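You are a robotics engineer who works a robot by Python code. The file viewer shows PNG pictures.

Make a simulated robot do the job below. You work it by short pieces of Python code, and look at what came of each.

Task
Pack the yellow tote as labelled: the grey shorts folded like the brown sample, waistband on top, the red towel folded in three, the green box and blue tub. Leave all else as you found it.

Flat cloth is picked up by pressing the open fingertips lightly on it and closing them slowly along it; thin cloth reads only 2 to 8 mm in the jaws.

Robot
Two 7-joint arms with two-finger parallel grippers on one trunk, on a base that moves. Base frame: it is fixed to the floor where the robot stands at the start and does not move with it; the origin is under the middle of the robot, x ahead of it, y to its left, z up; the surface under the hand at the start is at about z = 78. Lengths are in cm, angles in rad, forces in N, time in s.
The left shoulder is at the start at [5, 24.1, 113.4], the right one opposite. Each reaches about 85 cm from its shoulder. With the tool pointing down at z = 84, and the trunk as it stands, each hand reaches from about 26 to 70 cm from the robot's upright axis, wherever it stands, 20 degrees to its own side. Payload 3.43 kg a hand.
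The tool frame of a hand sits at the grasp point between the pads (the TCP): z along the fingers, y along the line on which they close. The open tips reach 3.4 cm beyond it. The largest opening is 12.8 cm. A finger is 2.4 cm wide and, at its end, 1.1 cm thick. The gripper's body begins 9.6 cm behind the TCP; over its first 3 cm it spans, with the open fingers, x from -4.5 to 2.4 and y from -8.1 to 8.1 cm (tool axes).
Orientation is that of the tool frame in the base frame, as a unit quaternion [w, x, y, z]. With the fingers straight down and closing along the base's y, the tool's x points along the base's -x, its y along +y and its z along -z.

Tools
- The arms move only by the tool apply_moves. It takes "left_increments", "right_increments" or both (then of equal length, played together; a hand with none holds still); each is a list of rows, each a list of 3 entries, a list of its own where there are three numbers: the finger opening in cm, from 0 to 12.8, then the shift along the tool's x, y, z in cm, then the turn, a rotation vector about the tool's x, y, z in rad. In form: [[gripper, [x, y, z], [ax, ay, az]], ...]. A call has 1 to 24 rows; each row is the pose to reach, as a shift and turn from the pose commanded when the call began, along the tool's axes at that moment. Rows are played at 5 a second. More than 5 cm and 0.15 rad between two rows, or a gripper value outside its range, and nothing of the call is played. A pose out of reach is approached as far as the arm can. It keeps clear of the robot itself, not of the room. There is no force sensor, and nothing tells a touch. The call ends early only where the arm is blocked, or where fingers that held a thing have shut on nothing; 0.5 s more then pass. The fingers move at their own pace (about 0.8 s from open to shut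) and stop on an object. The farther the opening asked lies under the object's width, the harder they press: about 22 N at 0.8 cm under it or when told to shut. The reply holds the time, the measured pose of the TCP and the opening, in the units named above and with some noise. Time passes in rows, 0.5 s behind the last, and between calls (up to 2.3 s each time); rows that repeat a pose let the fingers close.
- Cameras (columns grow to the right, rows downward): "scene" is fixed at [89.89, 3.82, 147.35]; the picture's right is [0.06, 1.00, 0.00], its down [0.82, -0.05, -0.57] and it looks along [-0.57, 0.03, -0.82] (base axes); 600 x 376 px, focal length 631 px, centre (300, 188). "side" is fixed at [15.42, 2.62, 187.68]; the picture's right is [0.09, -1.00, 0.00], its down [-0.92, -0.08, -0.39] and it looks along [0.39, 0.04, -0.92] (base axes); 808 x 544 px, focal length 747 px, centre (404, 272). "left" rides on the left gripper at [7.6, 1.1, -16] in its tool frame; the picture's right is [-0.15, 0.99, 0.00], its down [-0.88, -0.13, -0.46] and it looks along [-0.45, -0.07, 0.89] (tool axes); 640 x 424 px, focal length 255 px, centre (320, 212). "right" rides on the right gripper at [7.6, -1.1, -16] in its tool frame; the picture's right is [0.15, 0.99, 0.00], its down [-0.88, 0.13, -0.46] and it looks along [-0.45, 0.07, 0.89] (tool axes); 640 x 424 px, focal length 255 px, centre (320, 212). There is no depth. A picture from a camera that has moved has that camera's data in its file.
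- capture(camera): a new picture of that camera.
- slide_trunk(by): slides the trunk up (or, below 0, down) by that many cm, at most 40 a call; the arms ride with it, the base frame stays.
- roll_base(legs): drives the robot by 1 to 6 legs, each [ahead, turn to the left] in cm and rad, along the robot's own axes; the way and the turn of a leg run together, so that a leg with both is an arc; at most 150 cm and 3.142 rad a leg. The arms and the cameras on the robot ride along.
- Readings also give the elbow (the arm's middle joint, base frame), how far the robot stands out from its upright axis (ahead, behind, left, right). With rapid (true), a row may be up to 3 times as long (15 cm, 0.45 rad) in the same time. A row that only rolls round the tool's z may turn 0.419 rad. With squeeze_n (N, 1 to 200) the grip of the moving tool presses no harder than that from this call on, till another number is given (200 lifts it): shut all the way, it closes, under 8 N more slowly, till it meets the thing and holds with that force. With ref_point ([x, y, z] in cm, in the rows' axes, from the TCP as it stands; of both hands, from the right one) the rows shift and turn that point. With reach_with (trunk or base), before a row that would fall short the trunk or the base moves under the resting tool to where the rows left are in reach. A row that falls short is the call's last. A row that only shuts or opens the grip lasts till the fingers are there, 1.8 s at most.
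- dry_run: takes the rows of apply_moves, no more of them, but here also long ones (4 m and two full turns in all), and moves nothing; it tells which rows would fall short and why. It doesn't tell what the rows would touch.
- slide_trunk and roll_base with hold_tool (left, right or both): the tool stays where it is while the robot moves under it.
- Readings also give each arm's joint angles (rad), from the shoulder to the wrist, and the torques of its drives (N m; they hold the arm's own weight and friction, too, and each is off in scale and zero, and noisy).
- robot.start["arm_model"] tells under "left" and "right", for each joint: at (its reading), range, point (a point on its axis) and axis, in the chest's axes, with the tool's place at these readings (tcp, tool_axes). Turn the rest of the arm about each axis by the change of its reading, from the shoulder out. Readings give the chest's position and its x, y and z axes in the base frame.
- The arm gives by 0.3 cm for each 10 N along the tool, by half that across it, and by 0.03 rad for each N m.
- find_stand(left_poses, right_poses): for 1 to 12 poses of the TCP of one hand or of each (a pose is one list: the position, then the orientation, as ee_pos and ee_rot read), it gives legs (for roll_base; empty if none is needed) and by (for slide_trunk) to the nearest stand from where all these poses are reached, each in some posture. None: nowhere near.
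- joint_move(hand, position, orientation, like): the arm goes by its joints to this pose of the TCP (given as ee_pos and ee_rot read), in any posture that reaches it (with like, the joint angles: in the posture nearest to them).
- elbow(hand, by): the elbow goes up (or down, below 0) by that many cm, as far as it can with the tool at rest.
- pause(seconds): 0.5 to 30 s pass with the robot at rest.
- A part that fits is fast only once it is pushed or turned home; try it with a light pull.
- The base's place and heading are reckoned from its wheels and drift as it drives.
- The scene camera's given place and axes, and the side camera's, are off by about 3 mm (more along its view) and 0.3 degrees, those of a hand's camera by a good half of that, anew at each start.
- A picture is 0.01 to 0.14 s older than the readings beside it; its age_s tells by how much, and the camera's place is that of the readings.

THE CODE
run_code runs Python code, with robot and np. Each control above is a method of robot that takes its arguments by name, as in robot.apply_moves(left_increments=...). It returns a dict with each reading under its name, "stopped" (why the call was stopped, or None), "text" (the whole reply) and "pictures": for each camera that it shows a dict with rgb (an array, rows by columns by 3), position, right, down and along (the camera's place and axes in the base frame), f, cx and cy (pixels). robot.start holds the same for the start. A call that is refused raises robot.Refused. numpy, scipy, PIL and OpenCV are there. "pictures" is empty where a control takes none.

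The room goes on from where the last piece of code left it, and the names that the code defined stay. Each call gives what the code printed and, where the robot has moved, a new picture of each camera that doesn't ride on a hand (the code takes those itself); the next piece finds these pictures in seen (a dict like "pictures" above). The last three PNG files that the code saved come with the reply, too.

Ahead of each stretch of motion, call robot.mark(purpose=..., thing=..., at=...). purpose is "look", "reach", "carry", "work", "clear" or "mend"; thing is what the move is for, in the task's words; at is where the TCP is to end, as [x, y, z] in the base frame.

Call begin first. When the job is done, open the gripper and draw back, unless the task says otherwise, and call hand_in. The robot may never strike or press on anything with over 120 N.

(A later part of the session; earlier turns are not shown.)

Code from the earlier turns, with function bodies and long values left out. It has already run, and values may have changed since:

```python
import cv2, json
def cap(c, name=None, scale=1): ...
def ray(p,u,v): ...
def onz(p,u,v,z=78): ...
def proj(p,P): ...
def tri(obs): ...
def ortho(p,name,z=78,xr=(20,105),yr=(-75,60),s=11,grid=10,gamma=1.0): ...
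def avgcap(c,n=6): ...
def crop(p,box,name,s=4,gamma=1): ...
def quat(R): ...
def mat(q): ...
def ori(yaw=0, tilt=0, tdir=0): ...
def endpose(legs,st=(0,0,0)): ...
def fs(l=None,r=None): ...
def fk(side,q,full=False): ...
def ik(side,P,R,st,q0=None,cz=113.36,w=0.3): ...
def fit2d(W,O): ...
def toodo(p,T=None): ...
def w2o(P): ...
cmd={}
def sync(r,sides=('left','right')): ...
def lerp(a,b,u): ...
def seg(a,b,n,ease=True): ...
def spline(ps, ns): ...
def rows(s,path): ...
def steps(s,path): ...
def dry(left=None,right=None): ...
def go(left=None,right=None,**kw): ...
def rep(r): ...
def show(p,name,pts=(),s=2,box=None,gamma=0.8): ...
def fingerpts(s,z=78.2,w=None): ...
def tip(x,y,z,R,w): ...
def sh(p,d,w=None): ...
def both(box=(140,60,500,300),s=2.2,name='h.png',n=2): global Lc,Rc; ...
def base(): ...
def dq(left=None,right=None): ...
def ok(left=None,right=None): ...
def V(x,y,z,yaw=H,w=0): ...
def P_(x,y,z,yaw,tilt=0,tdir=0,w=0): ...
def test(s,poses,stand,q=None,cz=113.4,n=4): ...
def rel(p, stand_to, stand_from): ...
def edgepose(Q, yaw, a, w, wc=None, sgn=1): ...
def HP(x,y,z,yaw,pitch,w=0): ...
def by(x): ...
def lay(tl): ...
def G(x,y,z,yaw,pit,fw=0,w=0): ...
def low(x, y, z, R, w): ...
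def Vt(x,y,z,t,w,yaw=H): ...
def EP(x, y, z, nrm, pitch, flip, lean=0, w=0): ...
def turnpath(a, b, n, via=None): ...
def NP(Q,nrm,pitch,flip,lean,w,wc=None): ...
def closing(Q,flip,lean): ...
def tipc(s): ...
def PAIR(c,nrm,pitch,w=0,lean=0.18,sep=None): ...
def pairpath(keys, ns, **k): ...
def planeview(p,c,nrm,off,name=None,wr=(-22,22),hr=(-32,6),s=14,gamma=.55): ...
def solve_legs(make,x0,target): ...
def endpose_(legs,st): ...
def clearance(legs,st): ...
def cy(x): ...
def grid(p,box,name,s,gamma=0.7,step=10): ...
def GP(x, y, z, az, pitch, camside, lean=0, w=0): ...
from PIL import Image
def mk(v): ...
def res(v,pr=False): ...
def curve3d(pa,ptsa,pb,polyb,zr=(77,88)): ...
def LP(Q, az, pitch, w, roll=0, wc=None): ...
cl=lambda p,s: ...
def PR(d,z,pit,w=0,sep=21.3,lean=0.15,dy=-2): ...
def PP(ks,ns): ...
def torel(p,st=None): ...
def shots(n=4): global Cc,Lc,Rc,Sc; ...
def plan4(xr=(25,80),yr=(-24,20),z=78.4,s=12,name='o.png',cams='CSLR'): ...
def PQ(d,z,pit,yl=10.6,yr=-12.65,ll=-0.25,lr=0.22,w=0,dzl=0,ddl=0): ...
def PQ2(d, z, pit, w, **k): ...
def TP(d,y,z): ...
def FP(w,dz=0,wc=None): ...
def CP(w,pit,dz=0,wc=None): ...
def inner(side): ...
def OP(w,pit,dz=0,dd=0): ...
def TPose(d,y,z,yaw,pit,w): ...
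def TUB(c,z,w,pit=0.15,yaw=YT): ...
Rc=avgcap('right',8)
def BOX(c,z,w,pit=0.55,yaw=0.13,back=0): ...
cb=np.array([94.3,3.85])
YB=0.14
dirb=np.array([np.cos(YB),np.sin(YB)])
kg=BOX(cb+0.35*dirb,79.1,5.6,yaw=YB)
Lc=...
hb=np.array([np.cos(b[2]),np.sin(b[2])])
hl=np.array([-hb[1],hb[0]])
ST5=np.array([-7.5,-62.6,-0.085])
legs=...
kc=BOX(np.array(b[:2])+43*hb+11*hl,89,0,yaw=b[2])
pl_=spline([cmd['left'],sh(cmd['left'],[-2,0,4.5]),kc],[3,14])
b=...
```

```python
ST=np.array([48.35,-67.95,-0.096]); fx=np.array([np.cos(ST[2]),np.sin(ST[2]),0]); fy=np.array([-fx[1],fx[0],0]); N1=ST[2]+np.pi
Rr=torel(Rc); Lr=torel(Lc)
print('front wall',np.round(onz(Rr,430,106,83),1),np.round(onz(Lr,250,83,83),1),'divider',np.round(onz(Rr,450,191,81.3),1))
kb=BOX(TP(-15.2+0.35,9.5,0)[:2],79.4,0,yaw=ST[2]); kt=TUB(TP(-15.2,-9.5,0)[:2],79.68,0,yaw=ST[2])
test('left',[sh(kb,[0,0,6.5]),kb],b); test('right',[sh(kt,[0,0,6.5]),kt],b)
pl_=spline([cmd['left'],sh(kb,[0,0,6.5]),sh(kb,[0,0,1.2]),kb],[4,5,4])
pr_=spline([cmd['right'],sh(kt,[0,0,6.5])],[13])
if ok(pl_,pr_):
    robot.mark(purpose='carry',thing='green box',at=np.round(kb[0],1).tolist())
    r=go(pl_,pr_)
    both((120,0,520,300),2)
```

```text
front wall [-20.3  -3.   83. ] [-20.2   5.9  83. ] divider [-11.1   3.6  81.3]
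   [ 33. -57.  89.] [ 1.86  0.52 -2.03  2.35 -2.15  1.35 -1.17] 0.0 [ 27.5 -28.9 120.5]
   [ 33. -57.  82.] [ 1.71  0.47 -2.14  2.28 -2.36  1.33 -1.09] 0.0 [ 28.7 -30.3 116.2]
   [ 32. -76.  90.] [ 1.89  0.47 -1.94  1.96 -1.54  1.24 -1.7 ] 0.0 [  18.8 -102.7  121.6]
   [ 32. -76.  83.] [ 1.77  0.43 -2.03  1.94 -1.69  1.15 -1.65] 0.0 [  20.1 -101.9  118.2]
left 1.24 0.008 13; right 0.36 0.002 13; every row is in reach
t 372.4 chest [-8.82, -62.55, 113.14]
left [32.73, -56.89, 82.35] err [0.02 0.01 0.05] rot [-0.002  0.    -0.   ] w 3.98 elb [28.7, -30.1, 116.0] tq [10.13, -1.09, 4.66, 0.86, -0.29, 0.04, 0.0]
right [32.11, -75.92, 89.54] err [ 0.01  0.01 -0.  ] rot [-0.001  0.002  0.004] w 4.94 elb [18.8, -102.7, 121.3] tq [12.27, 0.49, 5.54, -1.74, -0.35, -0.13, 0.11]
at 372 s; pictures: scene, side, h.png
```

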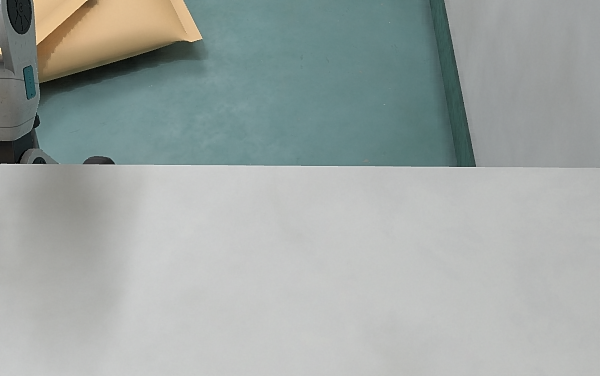

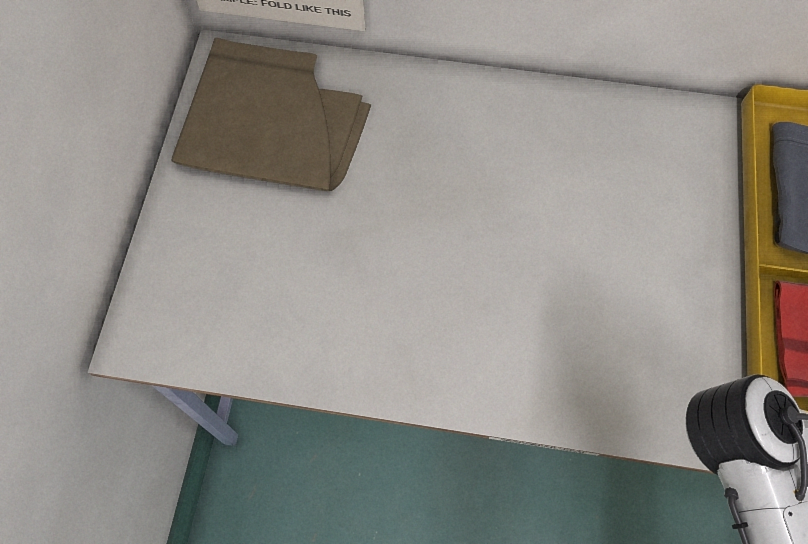

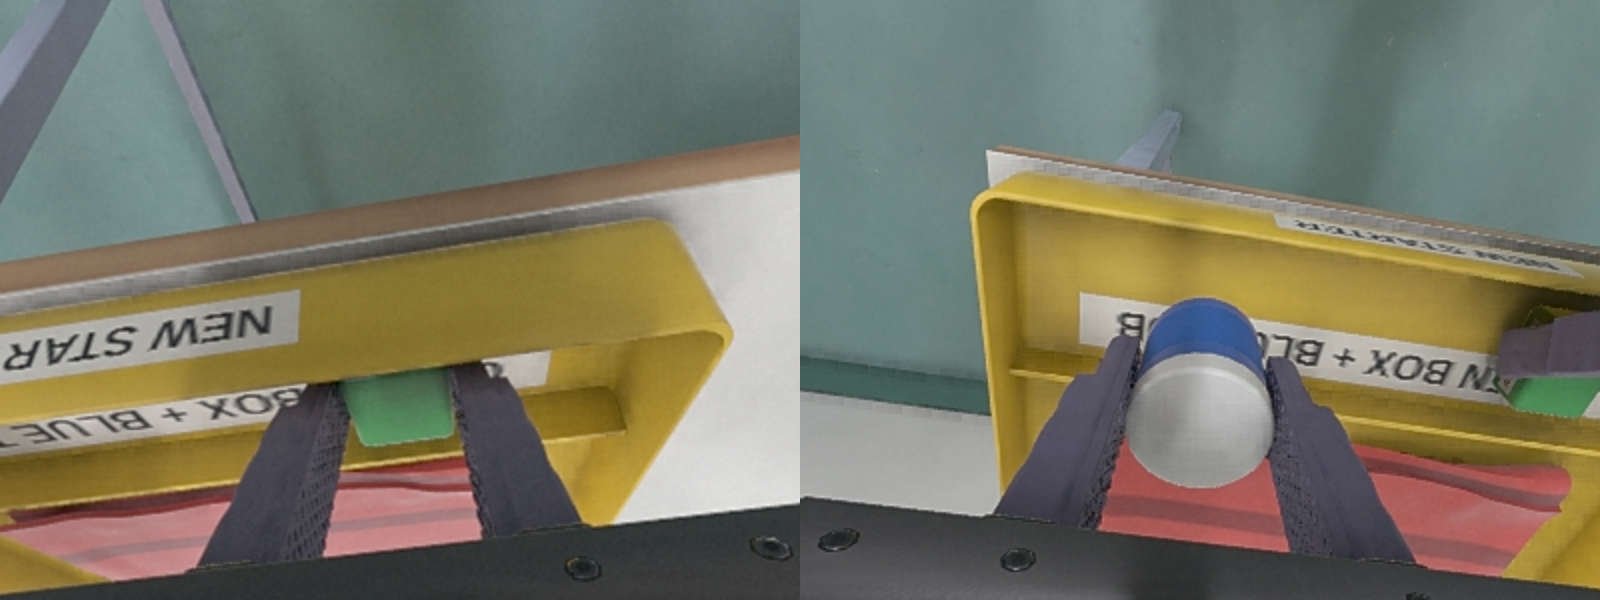

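```python
robot.mark(purpose='clear',thing='green box',at=np.round(kb[0]+[0,0,10],1).tolist())
r=go([sh(kb,[0,0,0],5.8)],None)
kt=TUB(TP(-15.4,-9.5,0)[:2],79.65,0,yaw=ST[2])
lu=BOX(TP(-13,12,0)[:2],92,5.8,pit=0.35,yaw=ST[2])
pl_=spline([cmd['left'],sh(cmd['left'],[0,0,5]),lu],[4,6])
pr_=spline([cmd['right'],sh(kt,[0,0,1.2]),kt],[6,4])
if ok(pl_,pr_):
    robot.mark(purpose='carry',thing='blue tub',at=np.round(kt[0],1).tolist())
    r=go(pl_,pr_)
    both((60,0,580,300),1.6)
```

```text
t 373.2 chest [-8.81, -62.55, 113.13]
left [32.72, -56.89, 82.34] err [0.01 0.01 0.04] rot [-0.002  0.    -0.   ] w 5.77 elb [28.7, -30.1, 116.0] tq [10.71, -0.99, 5.34, -0.07, -0.52, 0.2, 0.01]
right [32.09, -75.93, 89.53] err [-0.01 -0.   -0.01] rot [-0.001  0.002  0.002] w 4.94 elb [18.8, -102.7, 121.3] tq [13.12, 0.49, 5.7, -1.7, -0.24, -0.04, -0.03]
left 1.63 0.033 10; right 1.2 0.0 10; every row is in reach
t 376.2 chest [-8.84, -62.54, 113.35]
left [35.38, -54.61, 95.13] err [-0.02  0.04 -0.06] rot [-0.001  0.002 -0.004] w 5.77 elb [24.6, -24.5, 123.3] tq [10.69, -1.01, 6.01, -2.33, -0.44, -0.14, -0.03]
right [31.95, -75.92, 83.18] err [ 0.04 -0.01  0.17] rot [-0.001 -0.002  0.004] w 4.94 elb [20.0, -102.0, 118.0] tq [11.91, -0.69, 4.4, -0.68, -0.22, -0.06, 0.01]
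at 376 s; pictures: scene, side, h.png
```

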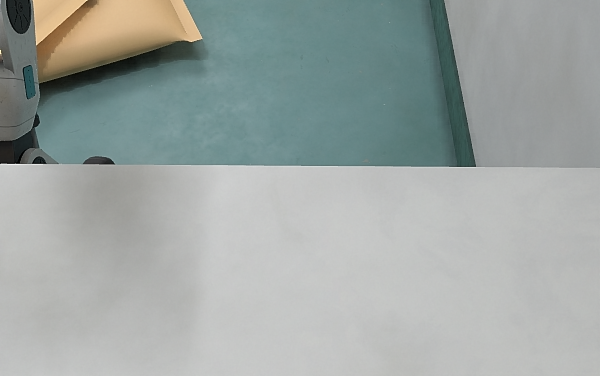

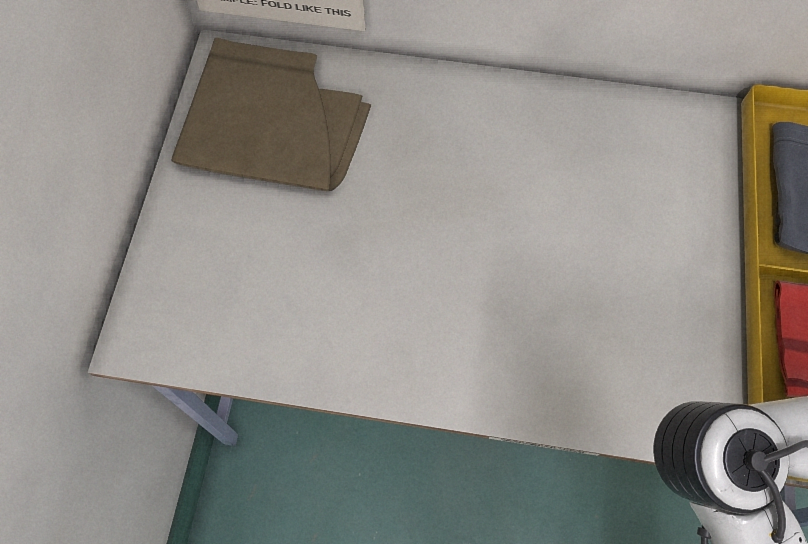

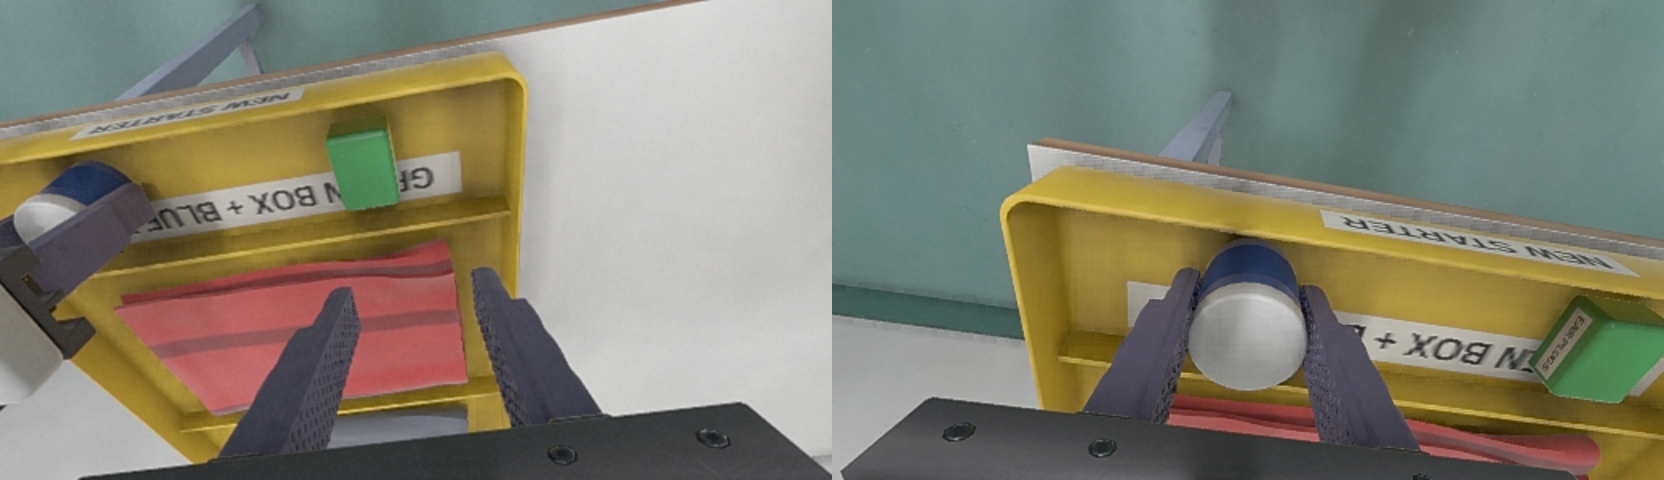

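```python
ru=TUB(TP(-10,-16,0)[:2],106,9,pit=0.5,yaw=ST[2]+0.15)
lu=BOX(TP(-10,17,0)[:2],106,9,pit=0.5,yaw=ST[2]-0.1)
robot.mark(purpose='clear',thing='blue tub',at=np.round(ru[0],1).tolist())
r=go(None,[sh(kt,[0,0,0],7.0)])
pr_=spline([cmd['right'],sh(cmd['right'],[0,0,7]),ru],[5,8]); pl_=spline([cmd['left'],lu],[13])
if ok(pl_,pr_):
    r=go(pl_,pr_)
    shots(6); Image.fromarray(np.hstack([np.array(crop(p,(60,0,580,300),'t.jpg',1.6,0.75)) for p in(Lc,Rc)])).save('h.png')
    plan4(xr=(-24,48),yr=(-24,24),z=80,s=13,cams='LR')
```

```text
t 377.0 chest [-8.82, -62.55, 113.34]
left [35.41, -54.61, 95.12] err [ 0.01  0.04 -0.07] rot [-0.001  0.002 -0.004] w 5.77 elb [24.6, -24.5, 123.3] tq [11.76, -1.49, 5.78, -1.81, -0.4, -0.02, -0.03]
right [31.86, -75.91, 82.98] err [-0.05  0.   -0.03] rot [-0.001 -0.002  0.004] w 7.02 elb [20.1, -102.0, 117.9] tq [12.75, 0.78, 5.57, -0.77, -0.19, -0.06, -0.03]
left 1.15 0.014 13; right 3.33 0.048 13; every row is in reach
t 380.1 chest [-8.8, -62.54, 113.15]
left [38.44, -49.74, 108.92] err [ 0.01  0.01 -0.06] rot [-0.001 -0.002 -0.003] w 8.94 elb [18.6, -18.9, 126.2] tq [10.6, -3.79, 6.34, -3.05, -0.46, -0.25, 0.08]
right [36.3, -82.93, 109.02] err [-0.03  0.02  0.04] rot [-0.001  0.005 -0.003] w 9.02 elb [9.9, -109.3, 127.0] tq [11.19, -2.68, 4.96, -3.65, -0.65, -0.22, -0.03]
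at 380 s; pictures: scene, side, h.png, o.png
```

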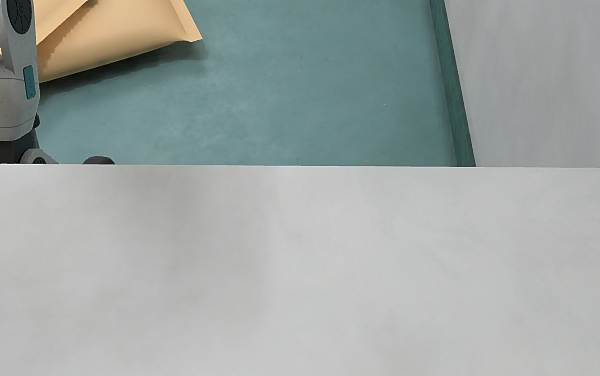

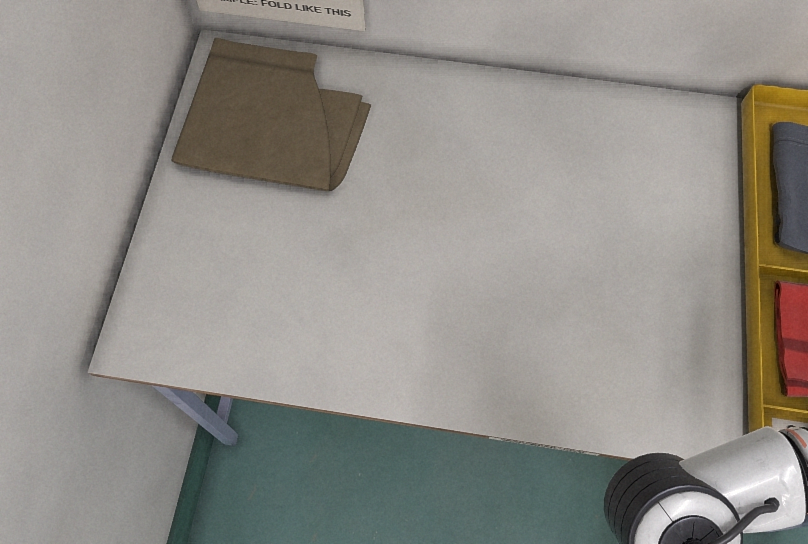

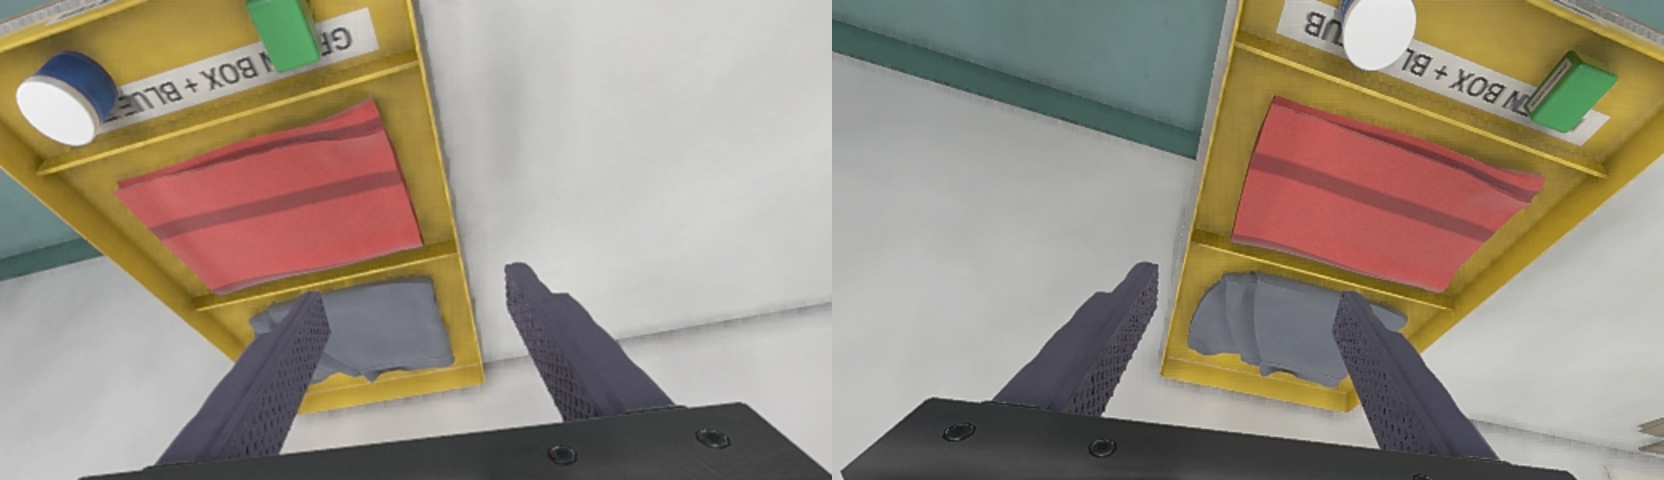

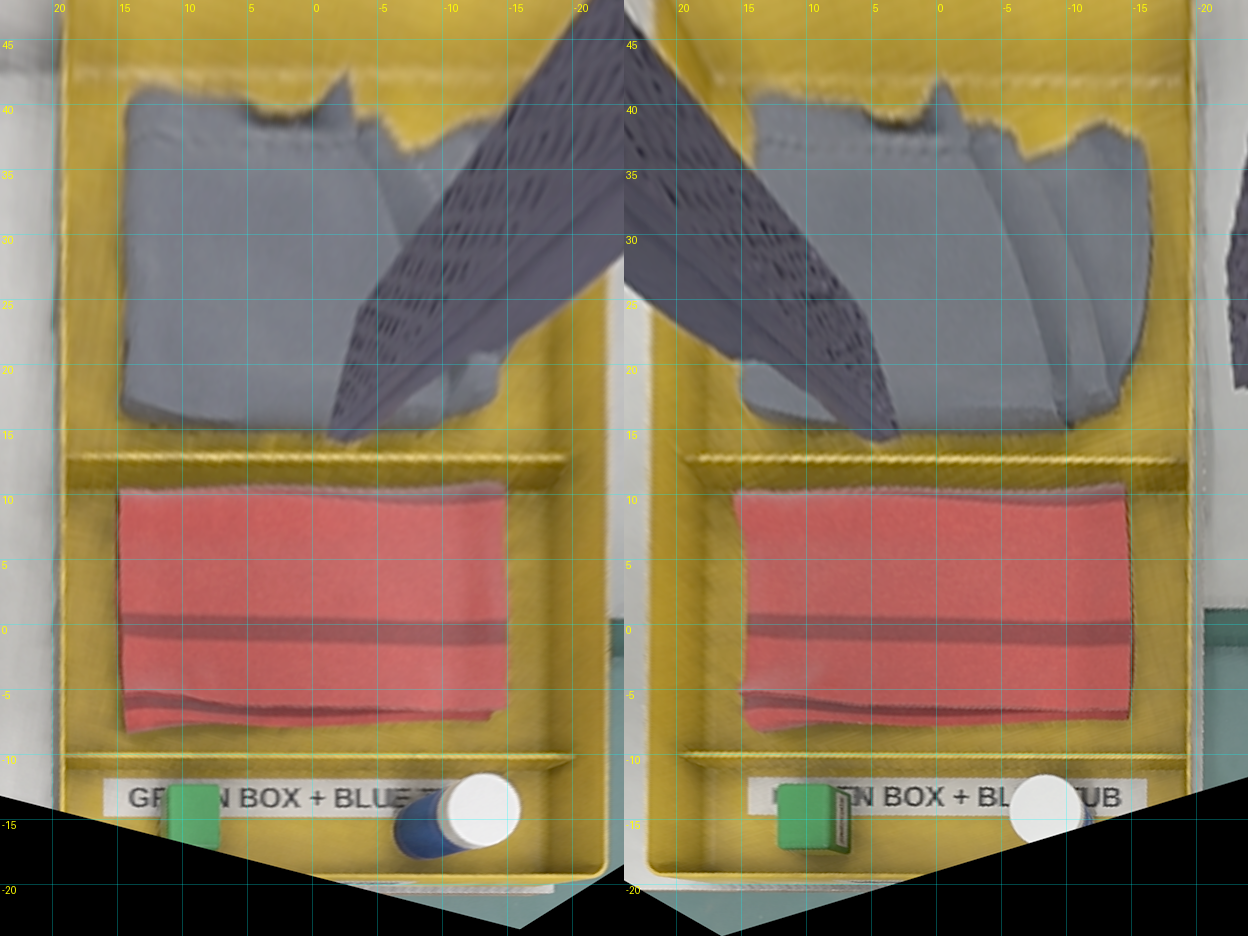

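```python
C=avgcap('side',6); A=robot.start['pictures']['side']['rgb']
im=np.vstack([np.hstack([A[20:210,150:400],A[70:260,700:808]]),np.hstack([C['rgb'][20:210,150:400],C['rgb'][70:260,700:808]])])
Image.fromarray(im).resize((im.shape[1]*3,im.shape[0]*3),Image.BICUBIC).save('c.png')
g=lambda a:cv2.cvtColor(a,cv2.COLOR_RGB2GRAY).astype(np.float32)
print('sample shift px',cv2.phaseCorrelate(g(A[20:210,150:400]),g(C['rgb'][20:210,150:400])))
print('tote corner shift px',cv2.phaseCorrelate(g(A[70:118,725:800]),g(C['rgb'][70:118,725:800])))
```

```text
sample shift px ((0.24886020186833946, -0.016170898116797616), 0.4938801827430725)
tote corner shift px ((0.48914454049769773, -0.05759489068614343), 0.9333779509862264)
at 380 s; pictures: c.png
```

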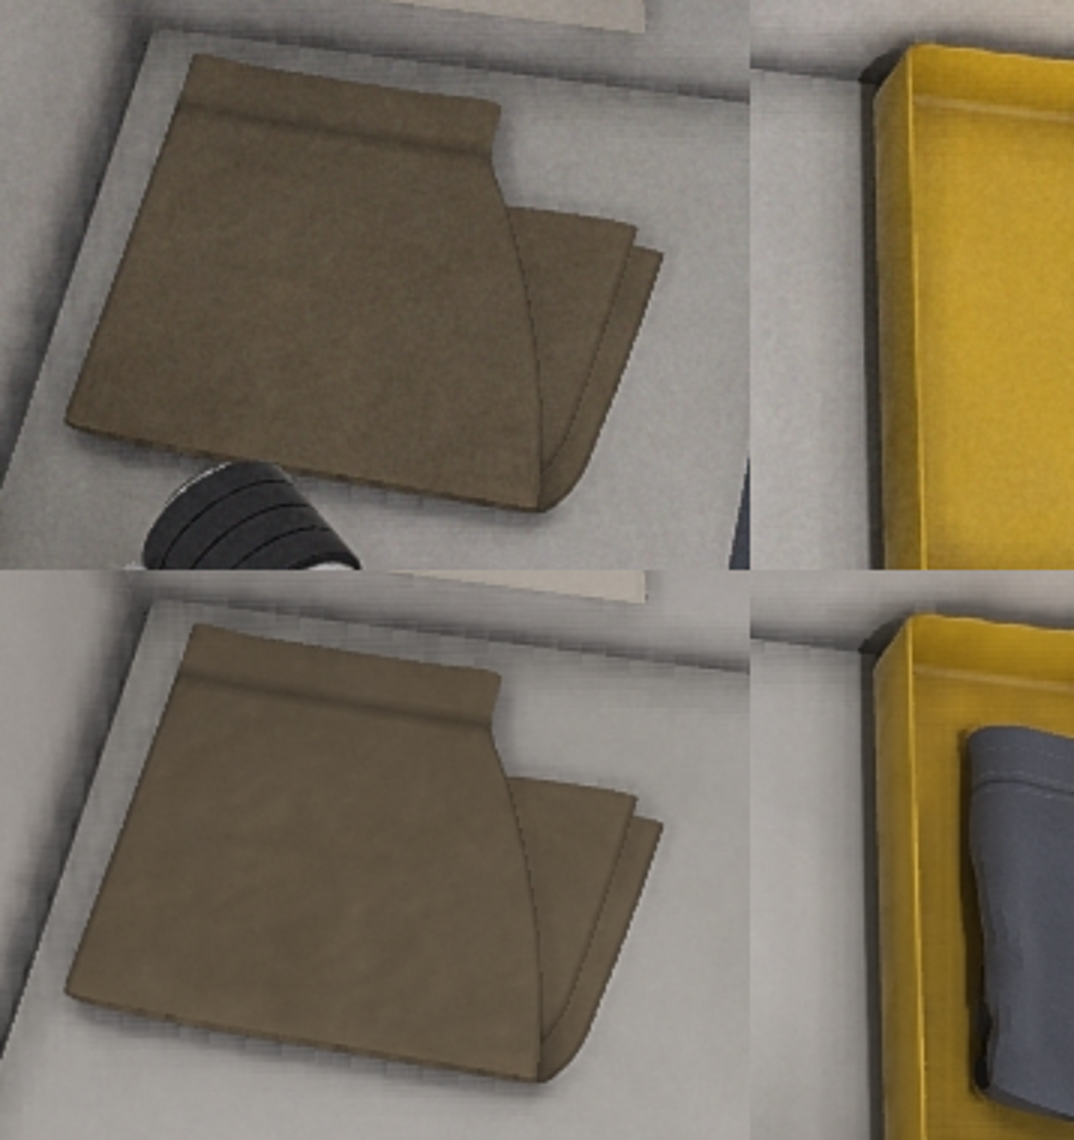

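Request:
hand_in()

```text
Handed in.
```

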